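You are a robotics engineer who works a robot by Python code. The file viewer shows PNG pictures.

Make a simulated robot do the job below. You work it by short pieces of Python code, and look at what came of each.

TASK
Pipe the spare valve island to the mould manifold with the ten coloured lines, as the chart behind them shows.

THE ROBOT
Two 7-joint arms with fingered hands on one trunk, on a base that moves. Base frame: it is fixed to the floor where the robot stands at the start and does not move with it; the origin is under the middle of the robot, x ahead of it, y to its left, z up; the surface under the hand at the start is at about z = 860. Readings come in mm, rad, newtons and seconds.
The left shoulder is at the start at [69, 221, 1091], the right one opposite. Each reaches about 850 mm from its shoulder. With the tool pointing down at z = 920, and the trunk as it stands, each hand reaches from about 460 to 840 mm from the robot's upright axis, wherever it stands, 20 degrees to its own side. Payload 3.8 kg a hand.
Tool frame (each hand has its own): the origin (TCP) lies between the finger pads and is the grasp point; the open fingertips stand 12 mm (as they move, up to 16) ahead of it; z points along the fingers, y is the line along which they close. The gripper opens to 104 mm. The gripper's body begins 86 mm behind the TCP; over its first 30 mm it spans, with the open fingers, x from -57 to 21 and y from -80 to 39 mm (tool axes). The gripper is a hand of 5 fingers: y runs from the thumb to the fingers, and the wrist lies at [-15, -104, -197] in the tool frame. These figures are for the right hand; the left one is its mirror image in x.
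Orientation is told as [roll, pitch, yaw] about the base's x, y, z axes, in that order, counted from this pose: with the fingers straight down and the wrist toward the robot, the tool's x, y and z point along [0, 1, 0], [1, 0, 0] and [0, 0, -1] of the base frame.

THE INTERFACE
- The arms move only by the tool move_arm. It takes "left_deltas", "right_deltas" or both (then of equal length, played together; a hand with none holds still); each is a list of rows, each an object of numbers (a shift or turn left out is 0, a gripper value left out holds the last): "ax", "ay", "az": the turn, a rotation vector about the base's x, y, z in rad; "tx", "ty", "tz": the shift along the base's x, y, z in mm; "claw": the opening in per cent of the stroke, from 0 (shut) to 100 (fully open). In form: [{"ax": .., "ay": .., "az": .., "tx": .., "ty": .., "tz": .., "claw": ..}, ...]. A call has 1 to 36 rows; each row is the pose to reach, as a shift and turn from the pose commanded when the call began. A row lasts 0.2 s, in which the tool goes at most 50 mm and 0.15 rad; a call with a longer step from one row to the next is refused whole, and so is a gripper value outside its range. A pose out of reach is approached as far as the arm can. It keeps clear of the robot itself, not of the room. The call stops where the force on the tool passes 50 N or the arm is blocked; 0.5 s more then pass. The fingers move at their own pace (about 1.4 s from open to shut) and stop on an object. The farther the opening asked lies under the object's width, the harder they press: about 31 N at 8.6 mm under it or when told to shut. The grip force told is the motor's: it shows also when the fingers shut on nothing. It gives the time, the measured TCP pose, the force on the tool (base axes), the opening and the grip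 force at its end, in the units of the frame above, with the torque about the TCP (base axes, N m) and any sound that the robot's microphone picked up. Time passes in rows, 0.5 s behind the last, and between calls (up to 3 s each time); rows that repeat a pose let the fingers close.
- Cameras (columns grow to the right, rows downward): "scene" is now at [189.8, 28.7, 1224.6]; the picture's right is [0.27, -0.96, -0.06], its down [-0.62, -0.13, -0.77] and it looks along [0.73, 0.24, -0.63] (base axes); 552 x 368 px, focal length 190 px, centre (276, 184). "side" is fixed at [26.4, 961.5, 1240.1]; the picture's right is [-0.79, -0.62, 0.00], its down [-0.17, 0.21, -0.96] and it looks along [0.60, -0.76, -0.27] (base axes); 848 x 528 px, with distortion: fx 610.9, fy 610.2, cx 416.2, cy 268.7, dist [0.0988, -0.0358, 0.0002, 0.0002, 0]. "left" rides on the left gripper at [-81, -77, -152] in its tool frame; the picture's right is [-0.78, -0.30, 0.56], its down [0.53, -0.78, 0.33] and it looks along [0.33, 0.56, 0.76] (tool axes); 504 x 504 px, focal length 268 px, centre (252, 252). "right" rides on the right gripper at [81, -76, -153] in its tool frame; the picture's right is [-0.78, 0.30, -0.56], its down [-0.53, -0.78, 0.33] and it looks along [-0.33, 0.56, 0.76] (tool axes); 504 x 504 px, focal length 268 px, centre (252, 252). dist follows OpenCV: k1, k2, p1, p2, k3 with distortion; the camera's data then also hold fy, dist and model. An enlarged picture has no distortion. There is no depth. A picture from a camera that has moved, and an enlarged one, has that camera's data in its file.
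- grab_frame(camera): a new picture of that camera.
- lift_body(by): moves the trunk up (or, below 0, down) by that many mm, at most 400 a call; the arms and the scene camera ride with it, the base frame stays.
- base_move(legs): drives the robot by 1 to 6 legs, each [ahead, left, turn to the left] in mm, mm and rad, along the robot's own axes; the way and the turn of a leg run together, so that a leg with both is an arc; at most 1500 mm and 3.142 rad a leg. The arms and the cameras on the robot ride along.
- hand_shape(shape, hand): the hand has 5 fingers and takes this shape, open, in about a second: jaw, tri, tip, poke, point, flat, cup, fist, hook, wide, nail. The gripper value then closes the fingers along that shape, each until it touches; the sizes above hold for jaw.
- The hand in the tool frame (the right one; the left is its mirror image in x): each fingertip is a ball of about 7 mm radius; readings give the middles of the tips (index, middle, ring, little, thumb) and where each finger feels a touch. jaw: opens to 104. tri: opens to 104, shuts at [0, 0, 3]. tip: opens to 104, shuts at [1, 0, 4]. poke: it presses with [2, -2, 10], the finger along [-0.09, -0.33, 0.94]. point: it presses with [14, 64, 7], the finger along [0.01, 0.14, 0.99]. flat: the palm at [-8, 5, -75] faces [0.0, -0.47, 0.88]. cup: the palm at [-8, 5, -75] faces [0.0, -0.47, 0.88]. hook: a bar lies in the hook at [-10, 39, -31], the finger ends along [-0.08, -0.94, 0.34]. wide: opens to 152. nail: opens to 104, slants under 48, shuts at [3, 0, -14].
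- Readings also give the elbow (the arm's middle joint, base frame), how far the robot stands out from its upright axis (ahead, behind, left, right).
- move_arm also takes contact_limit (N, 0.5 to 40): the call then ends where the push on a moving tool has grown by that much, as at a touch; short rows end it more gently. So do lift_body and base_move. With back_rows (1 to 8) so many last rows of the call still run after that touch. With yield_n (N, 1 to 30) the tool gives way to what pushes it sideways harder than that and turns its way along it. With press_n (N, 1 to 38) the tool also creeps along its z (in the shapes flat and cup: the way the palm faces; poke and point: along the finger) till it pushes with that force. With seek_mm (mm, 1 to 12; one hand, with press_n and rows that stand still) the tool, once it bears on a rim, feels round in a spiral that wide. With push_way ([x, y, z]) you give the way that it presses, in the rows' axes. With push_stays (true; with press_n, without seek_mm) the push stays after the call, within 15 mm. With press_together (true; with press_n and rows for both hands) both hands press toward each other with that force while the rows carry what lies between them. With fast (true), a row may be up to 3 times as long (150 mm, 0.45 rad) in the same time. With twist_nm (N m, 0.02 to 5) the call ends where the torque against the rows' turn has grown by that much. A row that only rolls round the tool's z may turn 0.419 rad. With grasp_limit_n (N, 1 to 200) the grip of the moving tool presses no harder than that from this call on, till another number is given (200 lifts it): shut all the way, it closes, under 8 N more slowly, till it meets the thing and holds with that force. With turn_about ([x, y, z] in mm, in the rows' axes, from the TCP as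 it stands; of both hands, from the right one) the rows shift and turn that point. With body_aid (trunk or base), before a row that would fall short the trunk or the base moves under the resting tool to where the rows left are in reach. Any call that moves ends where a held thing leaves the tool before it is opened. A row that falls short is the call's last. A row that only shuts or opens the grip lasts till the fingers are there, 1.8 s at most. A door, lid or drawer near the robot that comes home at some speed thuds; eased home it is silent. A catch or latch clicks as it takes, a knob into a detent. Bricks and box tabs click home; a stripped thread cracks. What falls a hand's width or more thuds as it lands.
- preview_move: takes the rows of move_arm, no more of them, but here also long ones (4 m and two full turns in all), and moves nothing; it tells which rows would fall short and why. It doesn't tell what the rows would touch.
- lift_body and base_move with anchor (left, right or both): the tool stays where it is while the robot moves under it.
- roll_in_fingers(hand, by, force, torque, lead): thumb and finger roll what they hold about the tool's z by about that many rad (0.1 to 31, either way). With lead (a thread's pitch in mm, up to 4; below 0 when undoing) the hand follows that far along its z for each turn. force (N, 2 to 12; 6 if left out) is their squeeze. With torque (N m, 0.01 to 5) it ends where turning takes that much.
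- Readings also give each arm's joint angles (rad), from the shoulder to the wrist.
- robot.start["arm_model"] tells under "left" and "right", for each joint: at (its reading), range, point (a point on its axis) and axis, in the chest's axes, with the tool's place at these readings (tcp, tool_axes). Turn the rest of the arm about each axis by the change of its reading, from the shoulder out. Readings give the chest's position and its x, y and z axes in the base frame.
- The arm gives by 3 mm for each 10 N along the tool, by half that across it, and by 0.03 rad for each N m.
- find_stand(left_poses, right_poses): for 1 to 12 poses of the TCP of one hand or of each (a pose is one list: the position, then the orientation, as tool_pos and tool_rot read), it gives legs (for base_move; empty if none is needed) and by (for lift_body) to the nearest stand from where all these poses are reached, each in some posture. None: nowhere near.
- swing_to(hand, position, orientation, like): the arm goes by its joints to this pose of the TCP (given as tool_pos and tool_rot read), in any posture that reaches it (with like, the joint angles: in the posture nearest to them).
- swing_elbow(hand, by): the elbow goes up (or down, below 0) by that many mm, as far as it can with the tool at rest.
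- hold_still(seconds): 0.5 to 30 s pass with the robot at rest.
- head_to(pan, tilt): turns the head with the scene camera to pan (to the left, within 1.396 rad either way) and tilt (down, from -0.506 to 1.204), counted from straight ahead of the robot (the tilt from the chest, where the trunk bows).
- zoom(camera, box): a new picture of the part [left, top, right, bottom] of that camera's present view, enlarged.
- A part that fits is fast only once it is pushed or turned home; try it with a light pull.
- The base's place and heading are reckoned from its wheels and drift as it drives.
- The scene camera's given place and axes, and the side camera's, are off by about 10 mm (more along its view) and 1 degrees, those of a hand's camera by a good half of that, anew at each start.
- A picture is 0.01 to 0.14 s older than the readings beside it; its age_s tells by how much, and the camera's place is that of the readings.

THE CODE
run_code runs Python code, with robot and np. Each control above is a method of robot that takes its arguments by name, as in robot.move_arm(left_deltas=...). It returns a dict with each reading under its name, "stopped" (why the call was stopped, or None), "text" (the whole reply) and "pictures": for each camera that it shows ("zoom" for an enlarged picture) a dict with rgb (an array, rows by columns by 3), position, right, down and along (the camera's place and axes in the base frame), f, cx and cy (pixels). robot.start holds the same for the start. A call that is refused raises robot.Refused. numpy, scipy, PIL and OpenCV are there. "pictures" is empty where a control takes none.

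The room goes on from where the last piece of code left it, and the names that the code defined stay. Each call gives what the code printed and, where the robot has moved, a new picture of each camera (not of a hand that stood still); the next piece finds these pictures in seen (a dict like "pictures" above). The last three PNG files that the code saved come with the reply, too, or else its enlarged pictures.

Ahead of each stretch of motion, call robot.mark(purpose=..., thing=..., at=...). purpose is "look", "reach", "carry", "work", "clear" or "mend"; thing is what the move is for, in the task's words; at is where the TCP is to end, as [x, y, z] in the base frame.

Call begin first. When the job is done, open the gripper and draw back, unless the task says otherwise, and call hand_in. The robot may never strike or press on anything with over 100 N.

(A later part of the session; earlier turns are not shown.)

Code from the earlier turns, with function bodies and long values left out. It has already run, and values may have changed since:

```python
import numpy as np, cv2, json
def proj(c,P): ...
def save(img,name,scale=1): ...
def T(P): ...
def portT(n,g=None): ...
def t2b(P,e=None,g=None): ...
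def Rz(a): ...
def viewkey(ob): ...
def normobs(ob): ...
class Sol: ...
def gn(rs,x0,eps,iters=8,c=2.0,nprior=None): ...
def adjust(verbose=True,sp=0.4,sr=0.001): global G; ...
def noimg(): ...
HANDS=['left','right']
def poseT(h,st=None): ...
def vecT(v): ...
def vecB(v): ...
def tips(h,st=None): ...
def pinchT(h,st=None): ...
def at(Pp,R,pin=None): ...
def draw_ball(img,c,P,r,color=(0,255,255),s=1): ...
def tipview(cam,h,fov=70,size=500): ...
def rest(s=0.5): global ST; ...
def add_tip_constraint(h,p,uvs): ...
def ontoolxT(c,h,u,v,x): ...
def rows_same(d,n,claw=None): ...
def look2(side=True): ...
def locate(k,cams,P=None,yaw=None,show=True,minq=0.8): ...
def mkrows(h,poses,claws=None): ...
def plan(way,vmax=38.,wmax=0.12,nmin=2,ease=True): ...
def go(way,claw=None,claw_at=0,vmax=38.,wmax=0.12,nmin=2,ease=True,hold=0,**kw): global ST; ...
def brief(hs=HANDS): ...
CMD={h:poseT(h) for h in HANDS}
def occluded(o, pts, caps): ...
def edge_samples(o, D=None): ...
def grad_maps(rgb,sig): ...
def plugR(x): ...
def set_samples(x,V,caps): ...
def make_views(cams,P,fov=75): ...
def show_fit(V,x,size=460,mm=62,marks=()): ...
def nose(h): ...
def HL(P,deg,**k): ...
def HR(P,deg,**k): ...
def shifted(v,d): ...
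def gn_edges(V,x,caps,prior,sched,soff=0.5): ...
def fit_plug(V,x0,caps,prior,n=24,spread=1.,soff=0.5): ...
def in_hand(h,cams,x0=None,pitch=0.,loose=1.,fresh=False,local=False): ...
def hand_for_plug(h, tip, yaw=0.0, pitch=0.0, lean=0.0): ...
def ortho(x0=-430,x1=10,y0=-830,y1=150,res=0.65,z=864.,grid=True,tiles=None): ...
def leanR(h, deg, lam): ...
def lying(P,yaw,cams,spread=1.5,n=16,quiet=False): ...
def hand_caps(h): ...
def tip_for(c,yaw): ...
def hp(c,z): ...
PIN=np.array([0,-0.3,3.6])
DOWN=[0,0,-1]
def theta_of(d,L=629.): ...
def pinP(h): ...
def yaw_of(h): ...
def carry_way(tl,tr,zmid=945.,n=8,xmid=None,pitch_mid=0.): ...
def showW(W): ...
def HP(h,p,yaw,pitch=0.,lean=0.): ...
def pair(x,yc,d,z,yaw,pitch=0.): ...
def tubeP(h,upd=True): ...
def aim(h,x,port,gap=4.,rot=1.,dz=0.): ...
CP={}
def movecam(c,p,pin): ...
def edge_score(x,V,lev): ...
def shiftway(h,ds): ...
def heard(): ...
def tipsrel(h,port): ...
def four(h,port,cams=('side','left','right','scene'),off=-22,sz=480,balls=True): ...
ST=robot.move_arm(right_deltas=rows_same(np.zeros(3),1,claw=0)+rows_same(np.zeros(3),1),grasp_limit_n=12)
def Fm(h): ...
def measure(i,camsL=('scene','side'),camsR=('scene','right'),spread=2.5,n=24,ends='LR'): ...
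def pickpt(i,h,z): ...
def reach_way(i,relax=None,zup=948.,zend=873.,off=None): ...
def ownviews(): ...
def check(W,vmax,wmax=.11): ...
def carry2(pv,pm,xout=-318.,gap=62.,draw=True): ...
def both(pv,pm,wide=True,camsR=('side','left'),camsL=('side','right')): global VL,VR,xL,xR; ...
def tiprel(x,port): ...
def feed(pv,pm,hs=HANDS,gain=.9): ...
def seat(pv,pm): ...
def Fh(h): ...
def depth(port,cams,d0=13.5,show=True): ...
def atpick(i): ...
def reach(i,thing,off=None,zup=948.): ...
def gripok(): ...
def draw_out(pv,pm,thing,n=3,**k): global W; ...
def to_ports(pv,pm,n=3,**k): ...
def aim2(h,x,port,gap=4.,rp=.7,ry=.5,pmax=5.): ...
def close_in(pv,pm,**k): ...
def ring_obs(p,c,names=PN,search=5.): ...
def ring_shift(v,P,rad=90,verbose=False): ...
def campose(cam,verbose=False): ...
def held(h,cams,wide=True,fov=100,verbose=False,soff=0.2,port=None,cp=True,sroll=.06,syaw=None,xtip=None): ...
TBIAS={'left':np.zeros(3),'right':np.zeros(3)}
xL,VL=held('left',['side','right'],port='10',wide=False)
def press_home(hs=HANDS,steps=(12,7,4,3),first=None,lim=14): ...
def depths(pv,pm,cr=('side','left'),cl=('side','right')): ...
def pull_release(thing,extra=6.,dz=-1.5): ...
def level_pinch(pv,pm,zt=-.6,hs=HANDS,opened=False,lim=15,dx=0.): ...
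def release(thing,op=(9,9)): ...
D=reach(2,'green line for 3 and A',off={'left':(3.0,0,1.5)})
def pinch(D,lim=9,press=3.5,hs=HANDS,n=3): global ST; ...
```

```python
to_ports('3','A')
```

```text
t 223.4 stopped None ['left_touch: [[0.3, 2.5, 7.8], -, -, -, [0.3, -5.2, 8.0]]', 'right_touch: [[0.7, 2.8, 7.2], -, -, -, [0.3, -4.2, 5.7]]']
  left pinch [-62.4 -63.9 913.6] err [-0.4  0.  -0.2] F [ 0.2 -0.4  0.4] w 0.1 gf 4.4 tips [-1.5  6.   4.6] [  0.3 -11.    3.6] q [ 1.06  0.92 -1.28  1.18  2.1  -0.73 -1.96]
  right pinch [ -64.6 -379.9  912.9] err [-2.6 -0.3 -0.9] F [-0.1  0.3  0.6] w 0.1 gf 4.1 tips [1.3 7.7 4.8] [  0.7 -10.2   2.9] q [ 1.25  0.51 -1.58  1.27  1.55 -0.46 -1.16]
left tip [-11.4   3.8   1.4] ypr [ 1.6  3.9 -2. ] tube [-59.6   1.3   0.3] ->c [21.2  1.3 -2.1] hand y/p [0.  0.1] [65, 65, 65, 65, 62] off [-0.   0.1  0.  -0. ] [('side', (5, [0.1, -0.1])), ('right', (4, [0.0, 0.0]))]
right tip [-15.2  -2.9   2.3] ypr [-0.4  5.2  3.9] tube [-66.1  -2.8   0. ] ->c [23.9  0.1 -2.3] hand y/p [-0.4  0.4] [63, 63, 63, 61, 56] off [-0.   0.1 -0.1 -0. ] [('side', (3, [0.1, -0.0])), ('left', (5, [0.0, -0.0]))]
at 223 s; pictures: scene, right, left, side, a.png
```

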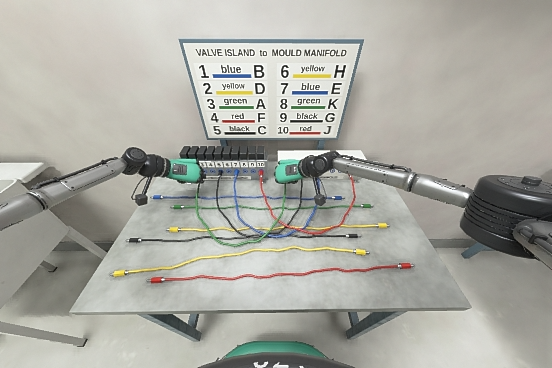

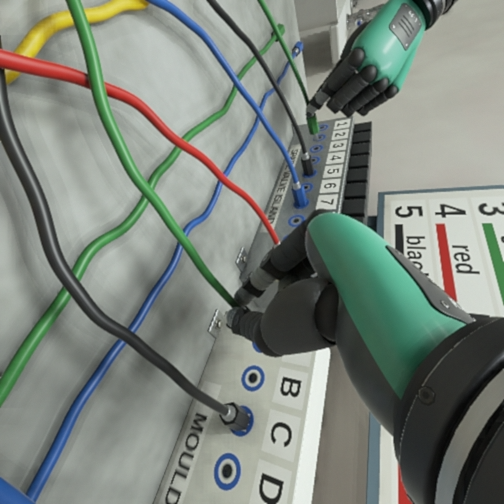

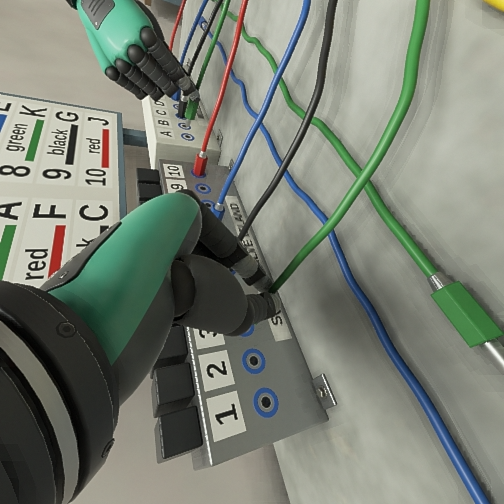

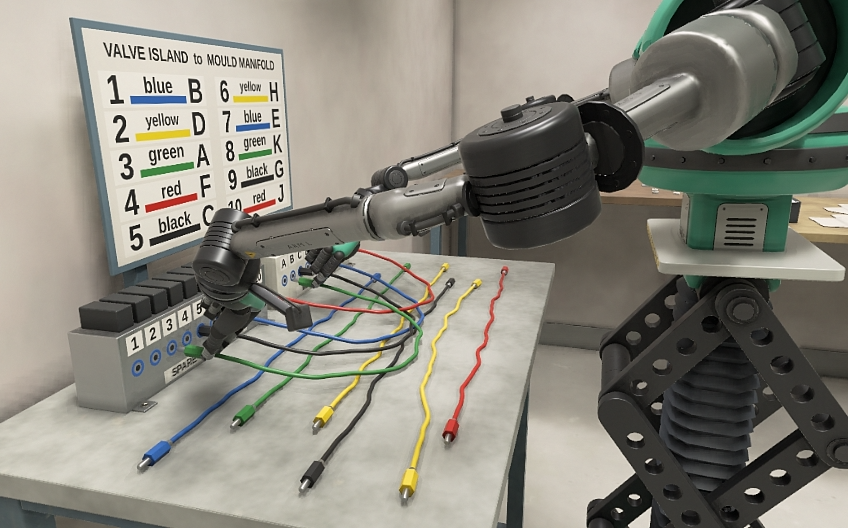

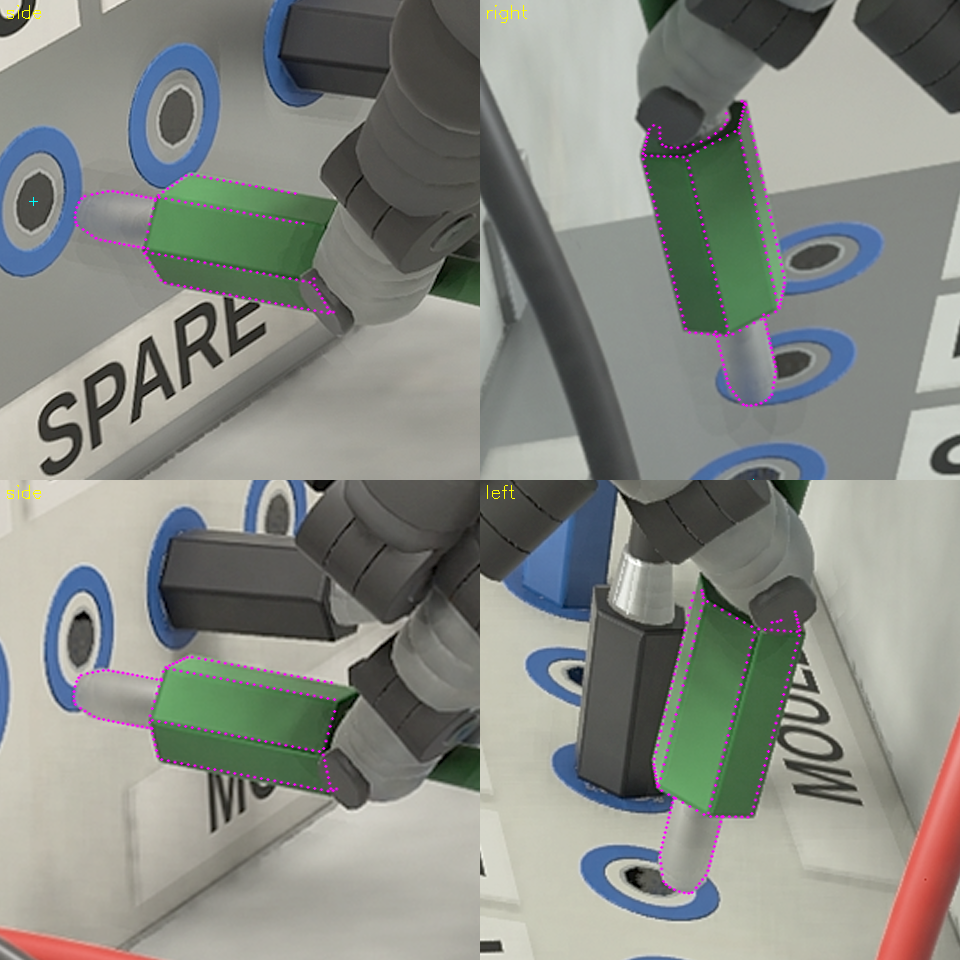

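```python
TBIAS['right']=np.array([2.5,.9,-1.]);TBIAS['left']=np.array([0,0,-.8])
xR,VR=held('right',['side','left'],port='A',wide=False)
close_in('3','A')
```

```text
right tip [-15.5  -2.2   2.5] ypr [-0.5  5.2  3.8] tube [-63.6  -1.9  -1. ] ->c [21.2  0.1 -0.9] hand y/p [-0.4  0.4] [67, 66, 66, 64, 57] off [ 0.   0.1 -0.1  0. ] [('side', (4, [0.1, -0.1])), ('left', (5, [-0.0, -0.0]))]
t 224.5 stopped None ['left_touch: [[0.5, 1.9, 8.4], -, -, -, [0.3, -4.9, 7.3]]', 'right_touch: [[0.7, 2.9, 7.4], -, -, -, [1.5, -4.3, 6.3]]']
  left pinch [-55.8 -66.5 913.6] err [-1.3  1.2 -0.7] F [-0.4  0.4  0.8] w 0.1 gf 4.1 tips [-1.5  6.   4.6] [  0.3 -11.    3.6] q [ 1.1   0.87 -1.29  1.1   2.09 -0.79 -1.93]
  right pinch [ -51.7 -376.3  913.1] err [-1.4  1.  -0.6] F [-0.8  0.  -0.1] w 0.1 gf 3.9 tips [1.3 7.7 4.8] [  0.7 -10.2   2.9] q [ 1.24  0.44 -1.52  1.13  1.68 -0.56 -1.29]
left tip [-5.1 -0.3 -1. ] ypr [ 0.6  1.  -2.2] tube [-52.9  -1.4  -0.2] ->c [20.9  0.6 -1.6] hand y/p [ 0.1 -2.7] [59, 58, 58, 58, 56] off [-0.  0. -0. -0.] [('side', (5, [0.1, -0.1])), ('right', (4, [-0.0, 0.0]))]
right tip [-4.3  3.1 -0.2] ypr [-0.4  2.1  5.1] tube [-49.5   3.2   0.3] ->c [18.1  0.  -2.1] hand y/p [-0.4 -3.7] [52, 51, 51, 46, 36] off [0. 0. 0. 0.] [('side', (3, [0.1, -0.1])), ('left', (3, [0.0, 0.0]))]
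at 225 s; pictures: scene, right, left, side, a.png
```

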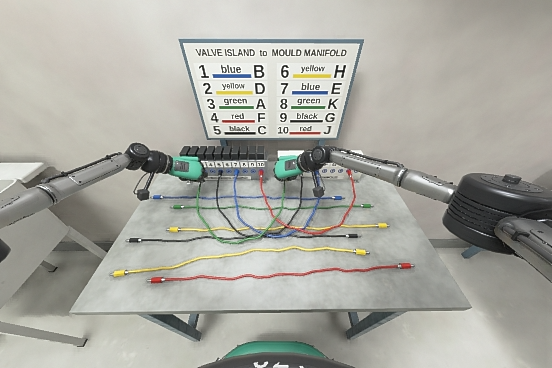

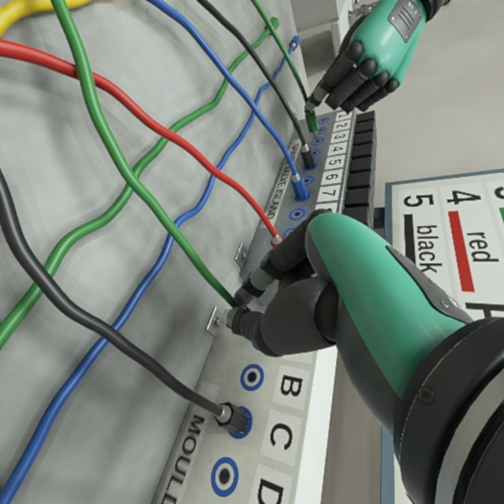

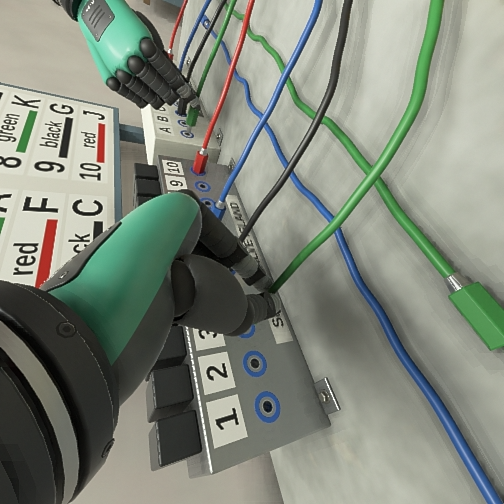

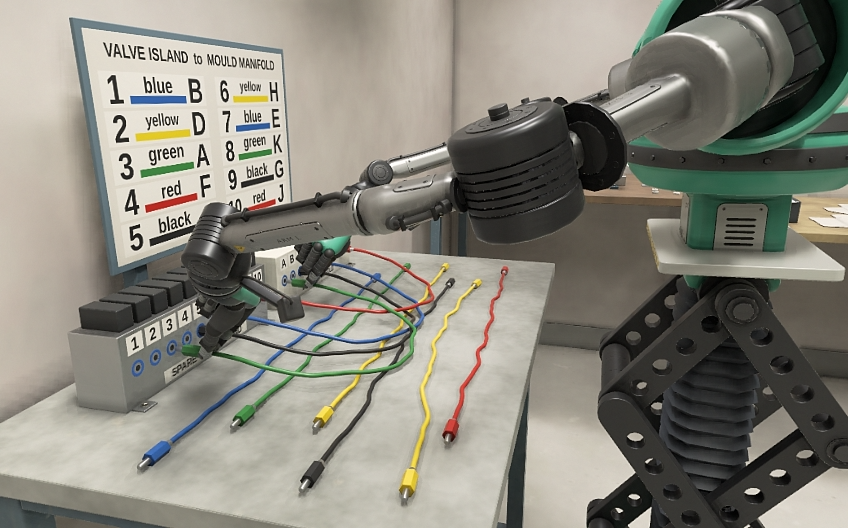

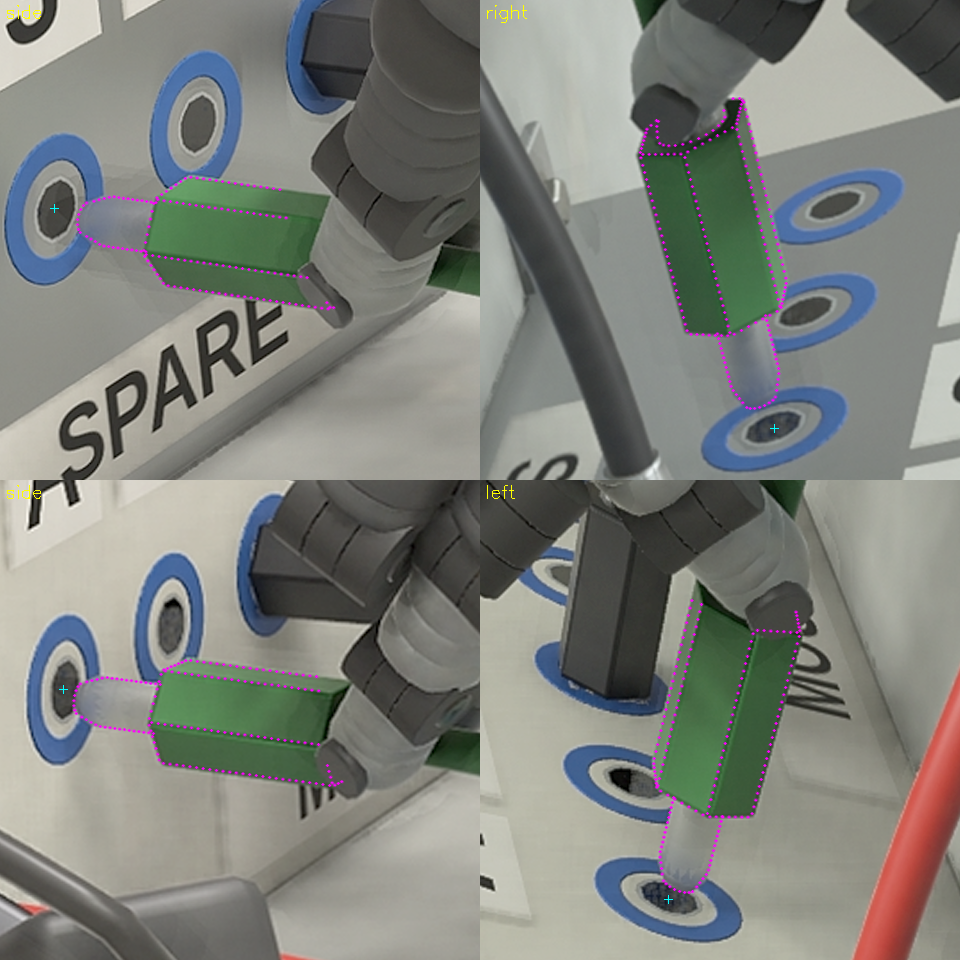

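```python
campose('right',True);campose('left',True)
print({k:np.round(v[:3],1).tolist() for k,v in list(CP.items())[-8:]})
def scan_y(h,port,V,ys=(-2,-1,0,1,2,3,4)):
    caps=hand_caps('left')+hand_caps('right');n=nose(h);y0=np.arctan2(n[1],n[0]);x=(xR if h=='right' else xL).copy()
    for y in ys:
        def pr(q): return np.array([(tiprel(q,port)[1]-y)/.05,(q[3]-y0)/.02,(q[5]-.03)/.05])
        x0=x.copy();d=y-tiprel(x,port)[1];c=V[-1]['c'];r=x[:3]-c['position'];x0[:3]+=r/r[1]*d
        z,sc,_=gn_edges(V,x0,caps,pr,[1,.8,.6,.5,.45,.4,.4,.35],.08);print(y,round(sc,1),np.round(tiprel(z[:6],port),1),np.round(np.degrees(z[3:6]),1),np.round(z[6:],2))
scan_y('right','A',VR)
```

```text
right [('B', 72), ('C', 46), ('D', 72), ('7', 36), ('8', 50), ('9', 27), ('2', 46), ('3', 66), ('4', 42), ('5', 52), ('6', 47), ('1', 72)] shift [-1.1 -0.5  1.4] [-0.   -0.02 -0.02] [-0.  -0.2  0.6  0.5 -0.4 -0.1  0.2  0.3  0.2 -0.1  0.   0.2  0.3 -0.1  0.7 -0.3  0.1 -0.1 -0.1 -0.3 -0.6  0.3 -0.8  0.3]
left [('1', 72), ('2', 72), ('3', 28), ('8', 36), ('9', 36), ('10', 44), ('A', 65), ('B', 44), ('C', 52)] shift [0.3 0.1 0.7] [-0.01 -0.02  0.09] [-0.1 -0.1  0.1  0.2 -0.1 -0.1 -0.5  0.2  0.  -0.1  0.4 -0.2 -0.1  0.1 -0.2 -0.1  0.2  0.1]
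{('left', 205.9): [-0.9, 0.8, -0.7], ('right', 205.9): [-1.9, -0.9, 1.3], ('right', 208.6): [-1.0, -0.9, -0.3], ('left', 208.6): [-0.4, 1.0, -0.1], ('left', 223.4): [0.1, 0.2, 0.3], ('right', 223.4): [-2.7, -2.1, -0.0], ('left', 224.5): [0.3, 0.1, 0.7], ('right', 224.5): [-1.1, -0.5, 1.4]}
-2 46.5 [-1.8 -2.  -1.7] [-0.7  2.   5. ] [-0.01  0.06 -0.05 -0.01]
-1 49.1 [-2.3 -1.  -1.4] [-0.8  2.   4.9] [-0.01  0.05 -0.05 -0.01]
0 51.3 [-2.8  0.  -1.1] [-0.8  1.9  4.8] [-0.    0.04 -0.03 -0.01]
1 51.8 [-3.3  1.  -0.8] [-0.7  1.9  4.8] [ 0.    0.03 -0.02  0.  ]
2 52.7 [-3.8  2.  -0.5] [-0.7  2.   4.9] [ 0.01  0.01 -0.01  0.01]
3 53.2 [-4.4  3.  -0.2] [-0.7  2.   4.8] [ 0.01 -0.    0.    0.01]
4 53.0 [-4.9  4.   0.1] [-0.8  2.   4.8] [ 0.02 -0.02  0.01  0.02]
at 225 s; pictures: 1910_zoom.png, 1911_zoom.png, 1912_zoom.png
```

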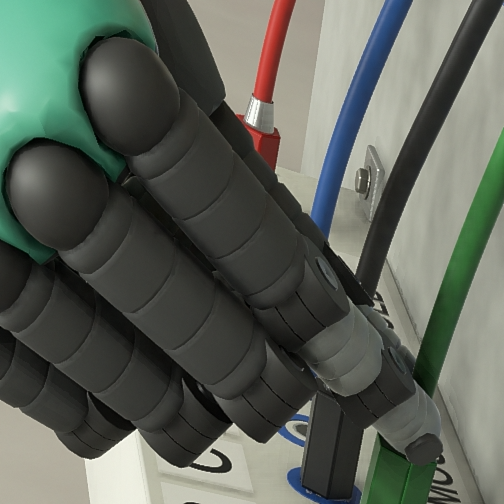

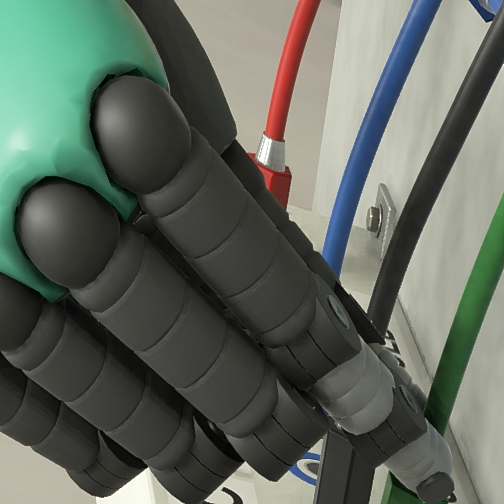

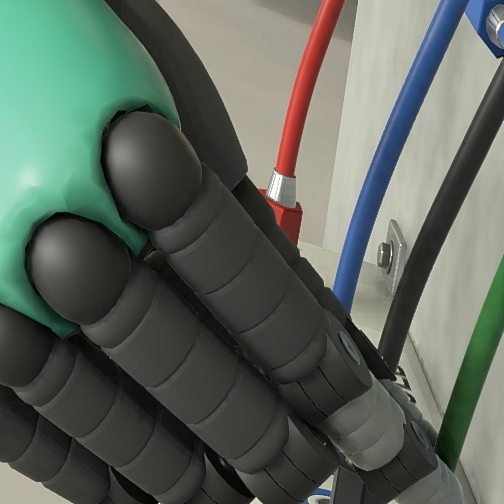

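```python
def behind(h,port,x=None,sz=520,mm=90):
    Q=portT(port);V=make_views(['scene'],Q+[-45,0,0],110);v=V[0];ring_shift(v,Q);c=v['c'];s=sz/(mm*v['pxmm']);uv0=proj(c,Q+[-45,0,0])
    M=np.array([[s,0,sz/2-s*uv0[0]+.5*s-.5],[0,s,sz/2-s*uv0[1]+.5*s-.5]]);im=cv2.warpAffine(v['p']['rgb'],M,(sz,sz),flags=cv2.INTER_CUBIC);im=(255*(im/255.)**.7).astype(np.uint8)
    zt=tubeP(h,False)[2]+campose(h)[2]+TBIAS[h][2]-Q[2]
    for xx in(-50,-60,-70,-80):
        for y in(-5,0,5):
            q=(proj(c,Q+[xx,y,zt-1+(xx+50)*.06])-uv0)*s+sz/2;cv2.drawMarker(im,(int(round(q[0])),int(round(q[1]))),(255,0,255) if y==0 else (0,255,255),cv2.MARKER_CROSS,7,1)
    cv2.putText(im,port+' '+str(v['ring']),(5,18),0,.5,(255,255,0),1);return im
save(np.hstack([behind('left','3'),behind('right','A')]),'a.png',1.3)
```

```text
at 225 s; pictures: a.png
```

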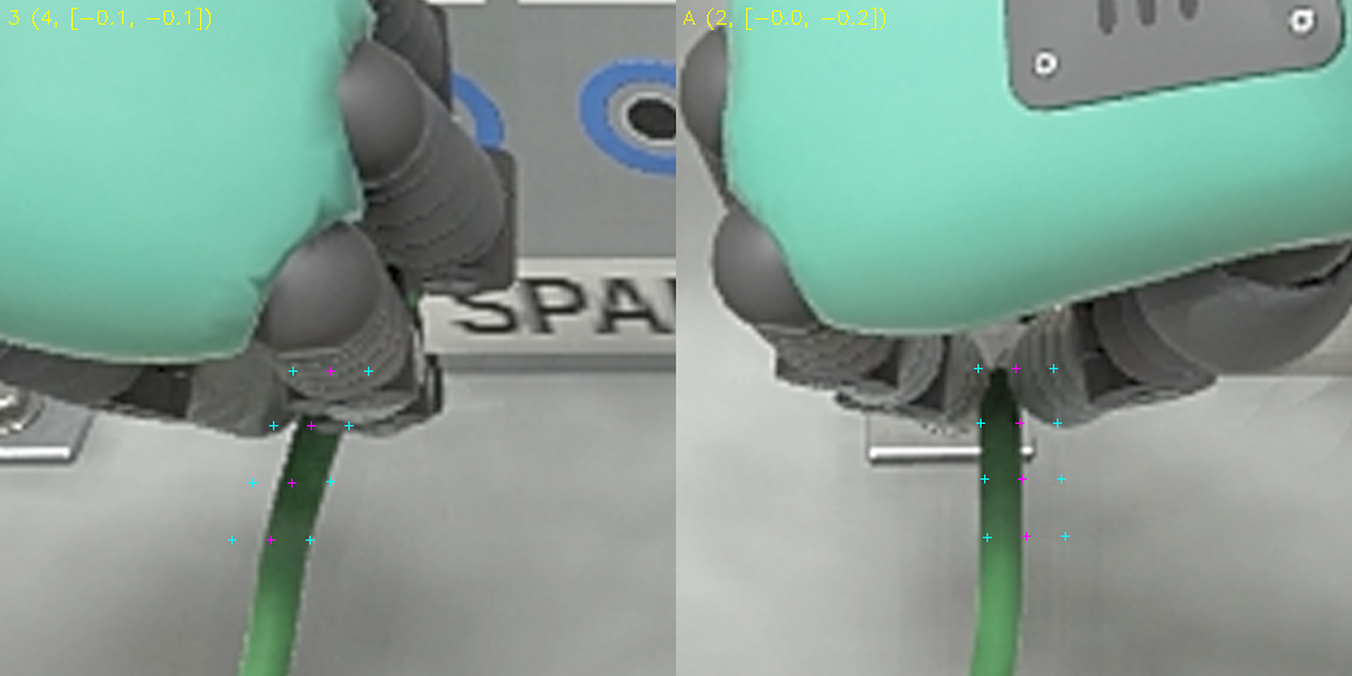

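```python
def settip(x,port,y=None,z=None,xx=None):
    t=tiprel(x,port);x=x.copy()
    for k,v in enumerate((xx,y,z)):
        if v is not None: x[k]+=v-t[k]
    return x
xR=settip(xR,'A',y=1.9,z=-.5,xx=-3.8)
robot.mark(purpose='work',thing='green plugs into ports 3 and A',at=t2b(HL(portT('3')+[-33,0,2.5],0)[0]).tolist())
feed('3','A');seat('3','A')
```

```text
t 226.4 stopped stopped in row 7 (left hand): the force on the tool changed by as much as was asked; the commanded pose now lies on the row's line, as far along as the tool got ['left_touch: [[-0.2, 2.9, 7.9], -, -, -, [0.4, -3.8, 8.0]]', 'right_touch: [[1.2, 3.6, 7.3], -, -, -, [1.2, -3.4, 6.3]]', "stopped in row 7 (left hand): the force on the tool changed by as much as was asked; the commanded pose now lies on the row's line, as far along as the tool got"]
  left pinch [-44.7 -66.4 914.7] err [0. 0. 0.] F [-1.2  1.2 -0.6] w 0.1 gf 4.9 tips [-1.7  7.6  4.9] [ -0.5 -10.2   3.8] q [ 1.11  0.82 -1.28  1.02  2.09 -0.82 -1.96]
  right pinch [ -43.7 -377.7  913.3] err [0. 0. 0.] F [ 0.1 -0.4 -0.4] w 0.1 gf 5.9 tips [1.3 7.7 4.8] [ 1.2 -8.8  3.1] q [ 1.23  0.41 -1.49  1.07  1.7  -0.59 -1.34]
left depth by travel 6.0 [11.1  0.1  1.1]
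right depth by travel 4.2 [ 8.  -1.4  0.2]
left pads [[-45.4, -9.9, 2.4], [-45.0, 7.9, 4.0]]
right pads [[-46.7, 9.3, 2.0], [-47.6, -7.2, 3.6]]
at 226 s; pictures: scene, right, left, side, a.png
```

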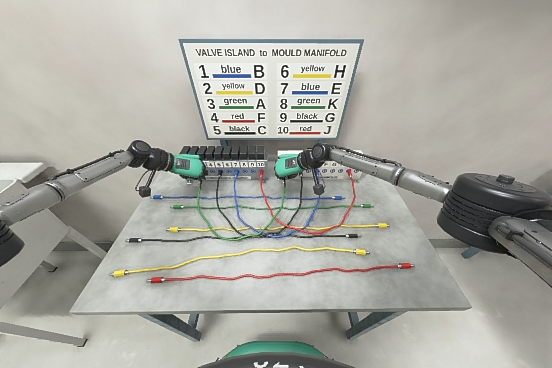

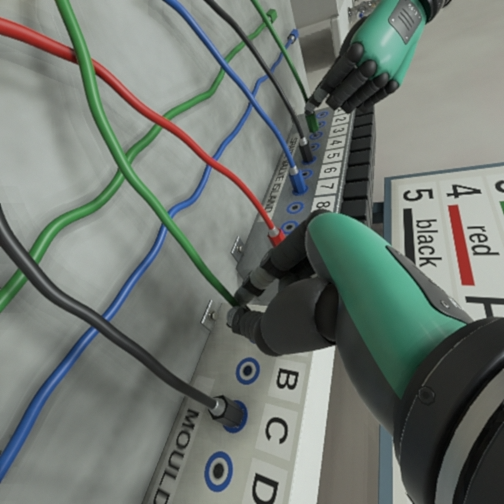

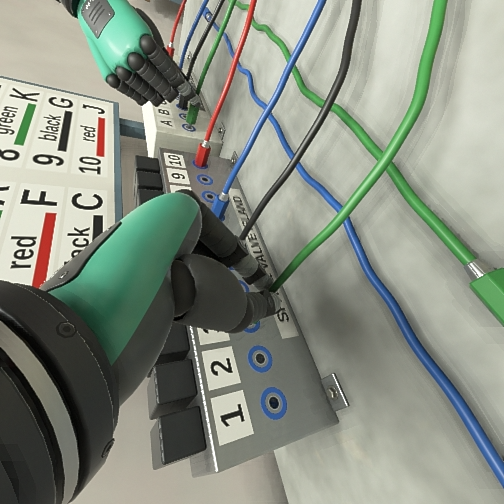

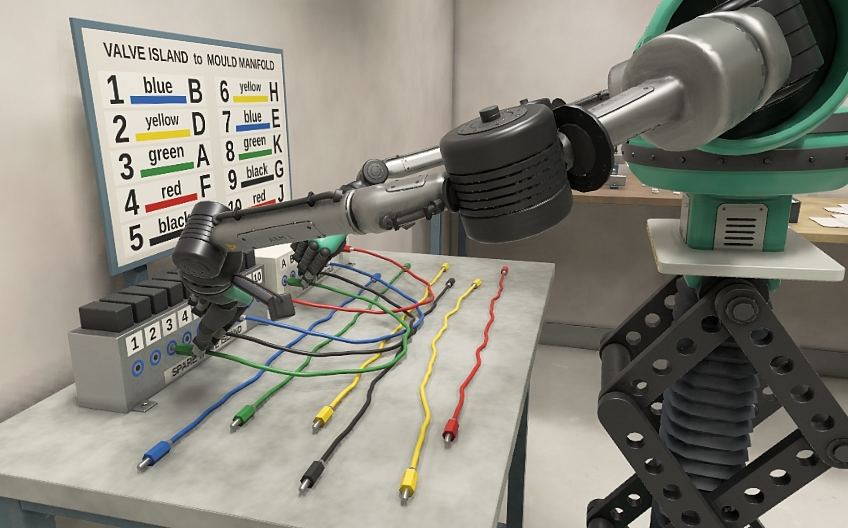

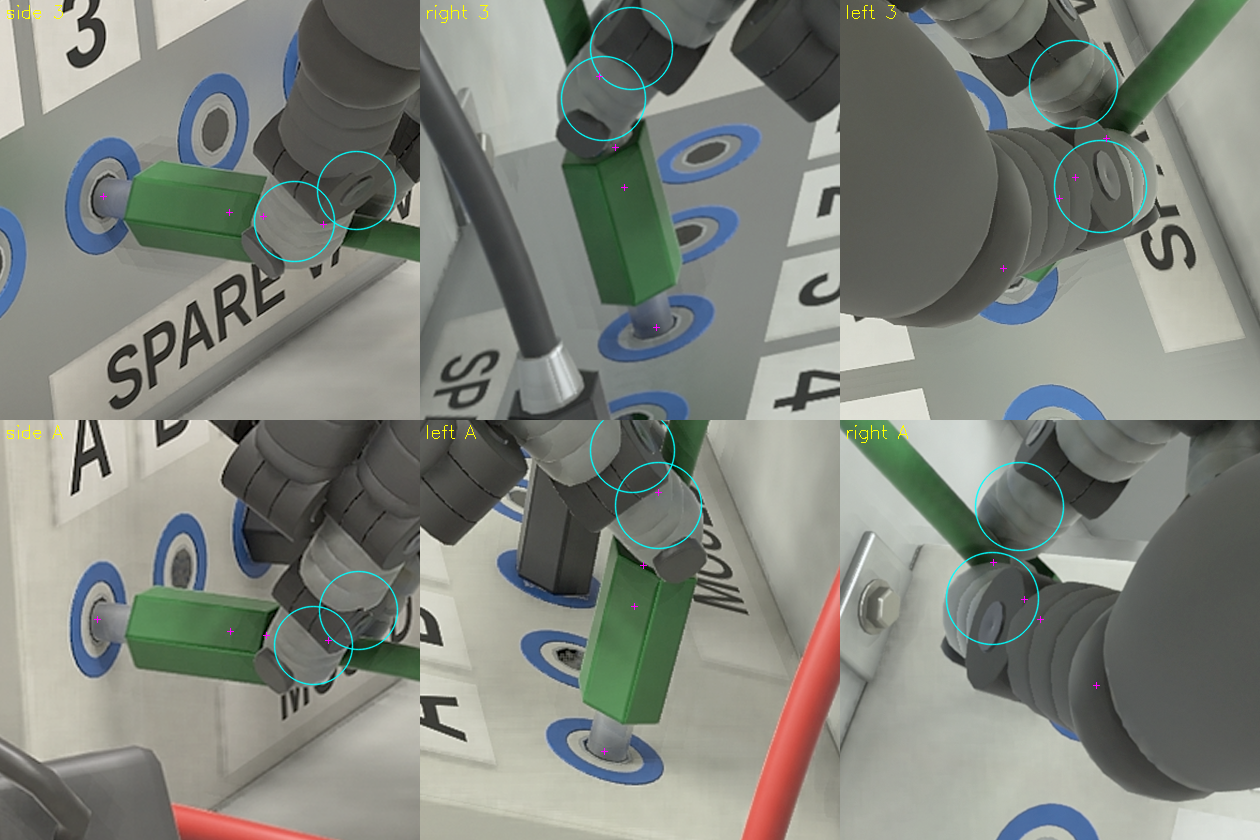

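```python
level_pinch('3','A',zt=-.3)
seat('3','A')
```

```text
left pads mid [-45.2  -1.    3.2] shift [ 0.   1.  -3.5]
right pads mid [-47.1   1.1   2.8] shift [ 0.  -1.1 -3.1]
left F [-0.7  0.5  0.6] gf 5.0 pads [[-45.5, -6.8, -2.4], [-44.8, 7.9, 0.3]] [[-1.1, 1.8, 8.0], None, None, None, [-1.3, -3.1, 8.0]]
right F [0.1 0.3 1. ] gf 5.2 pads [[-44.8, 5.7, -1.7], [-44.7, -11.8, -1.0]] [[0.6, 4.5, 5.4], None, None, None, [0.3, -3.2, 7.2]]
left pads [[-45.5, -6.8, -2.4], [-44.8, 7.9, 0.3]]
right pads [[-44.8, 5.7, -1.7], [-44.7, -11.8, -1.0]]
at 230 s; pictures: scene, right, left, side, a.png
```

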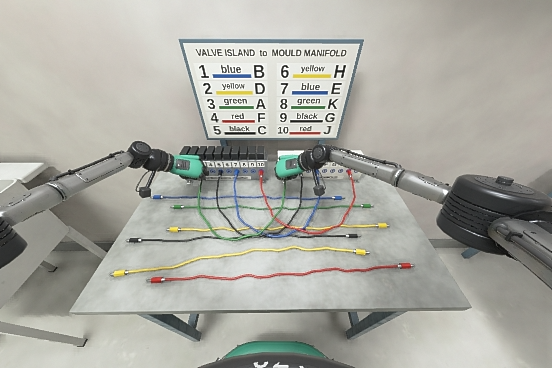

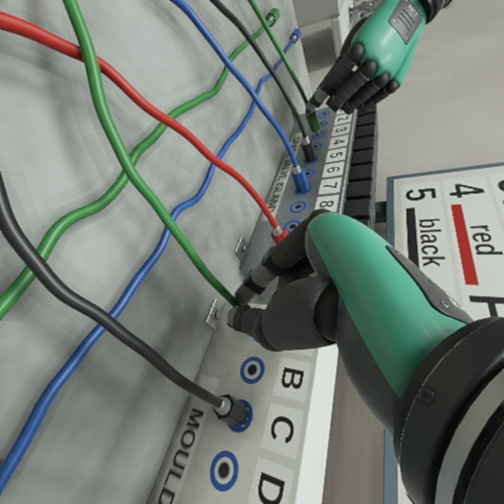

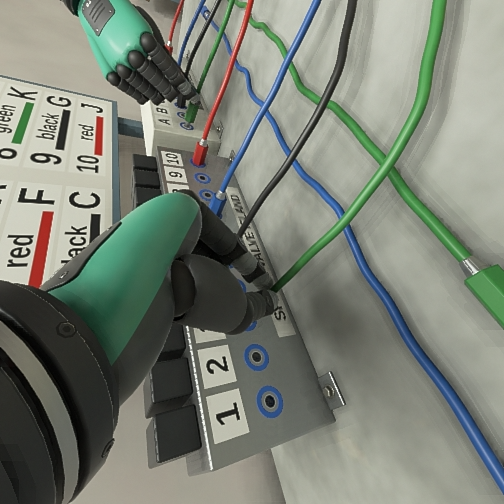

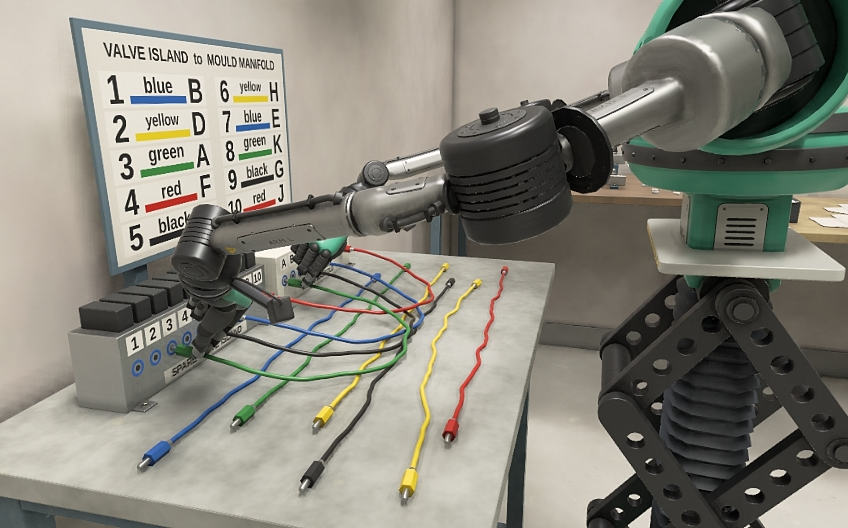

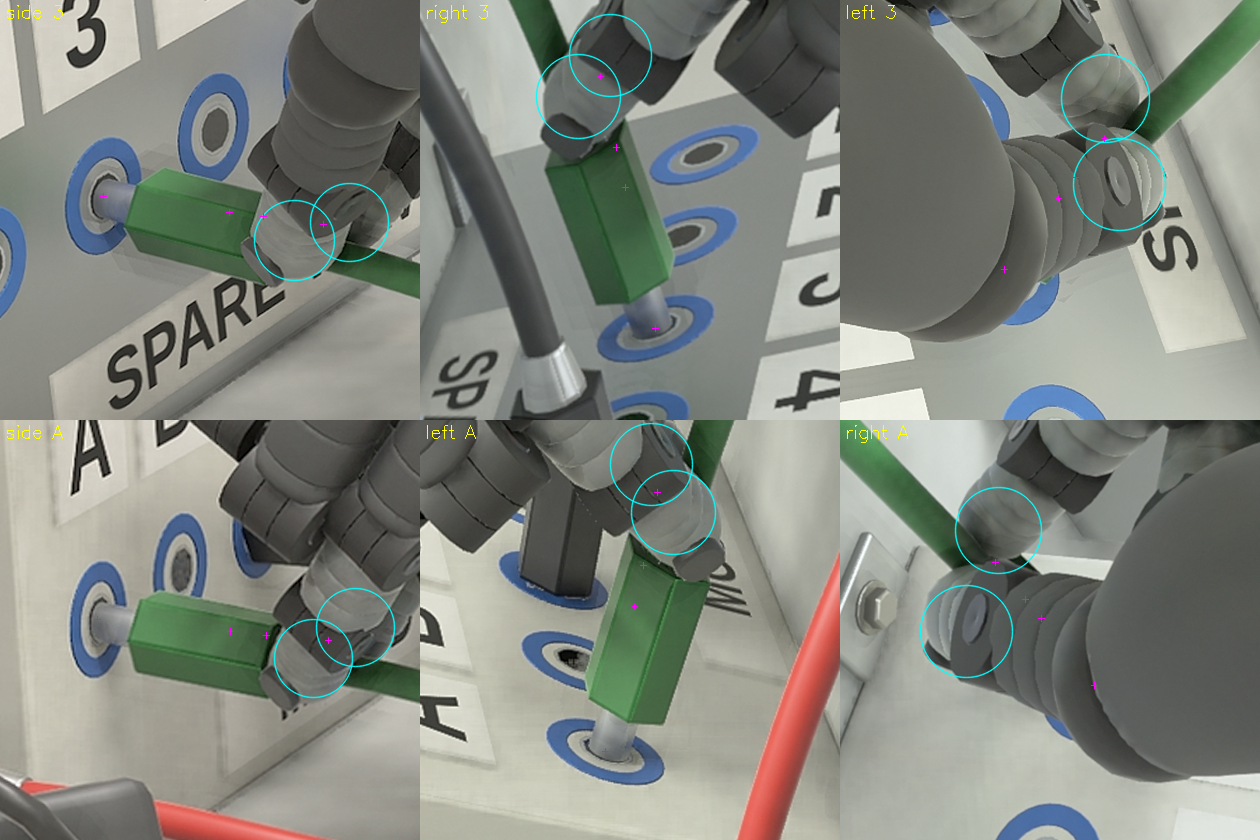

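```python
go({**shiftway('left',[(.5,-.6,4.2)]),**shiftway('right',[(.5,1.8,4.0)])},nmin=2)
for h,p in(('left','3'),('right','A')): print(h,np.round(Fh(h),1),np.round(tipsrel(h,p),1).tolist(),ST.get(h+'_touch'))
save(np.vstack([four('left','3',('side','right','left'),sz=420),four('right','A',('side','left','right'),sz=420)]),'a.png')
```

```text
left [-2.1  0.7  0. ] [[-44.1, -6.7, 5.2], [-44.2, 7.5, 7.0]] [[-1.8, 2.3, 9.0], None, None, None, [-2.4, -2.2, 8.1]]
right [-2.2  1.1 -0.1] [[-45.8, 9.7, 3.2], [-45.7, -7.8, 3.9]] [[0.7, 4.4, 6.3], None, None, None, [0.1, -1.6, 7.1]]
at 231 s; pictures: scene, right, left, side, a.png
```

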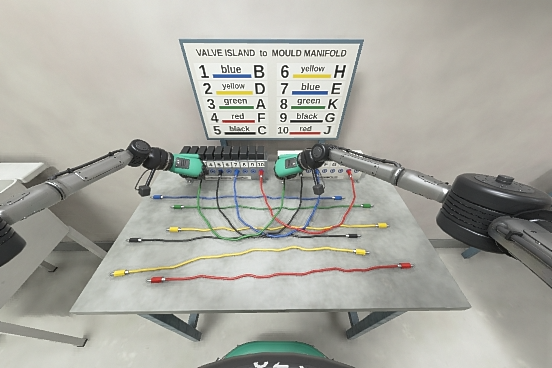

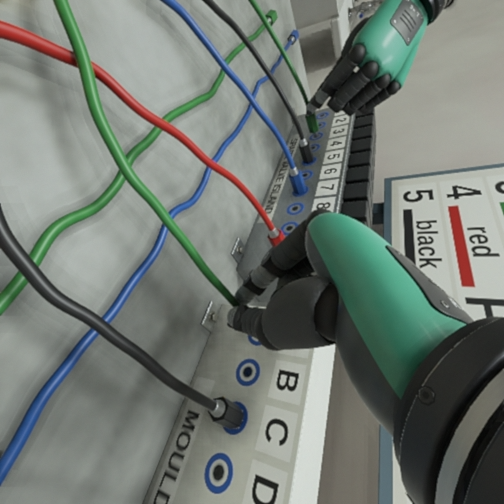

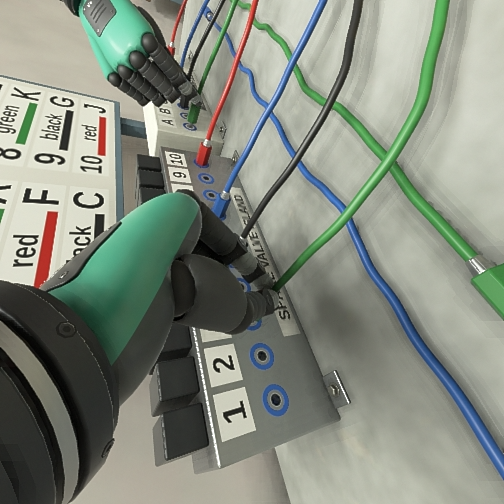

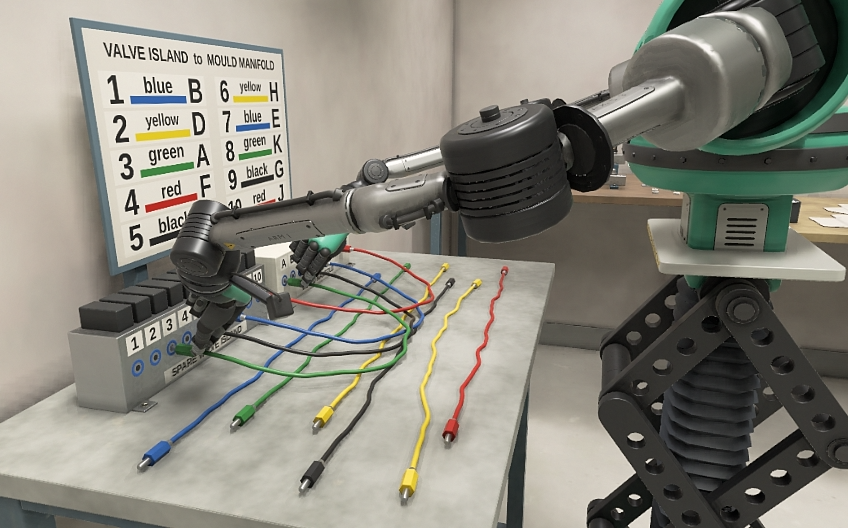

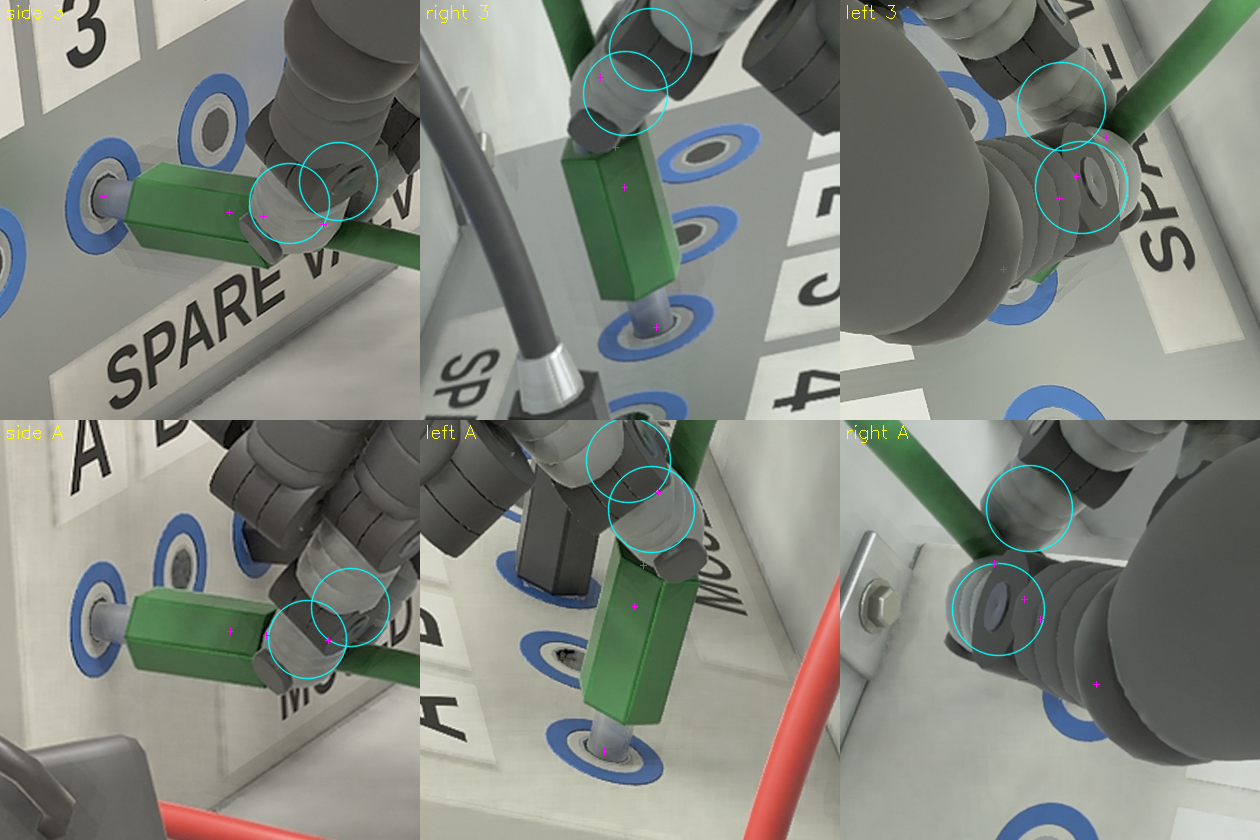

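```python
robot.mark(purpose='mend',thing='green plugs in ports 3 and A',at=t2b(CMD['left'][0]+[0,0,-10]).tolist())
go({**shiftway('left',[(-.3,-.3,-.3),(-1,-.5,-10.5)]),**shiftway('right',[(-.3,0,-.3),(-.5,-.5,-7.5)])},claw={'left':7,'right':7},vmax=[1,4],nmin=3,grasp_limit_n=15)
for h,p in(('left','3'),('right','A')): print(h,np.round(Fh(h),1),np.round(tipsrel(h,p),1).tolist(),ST.get(h+'_touch'))
save(np.vstack([four('left','3',('side','right','left'),sz=420),four('right','A',('side','left','right'),sz=420)]),'a.png')
```

```text
left [0.3 1.  0.2] [[-44.9, -11.6, -8.2], [-44.8, 11.1, -6.2]] None
right [-0.3  0.3 -0.3] [[-45.2, 8.5, -5.1], [-45.4, -13.2, -3.2]] None
at 233 s; pictures: scene, right, left, side, a.png
```

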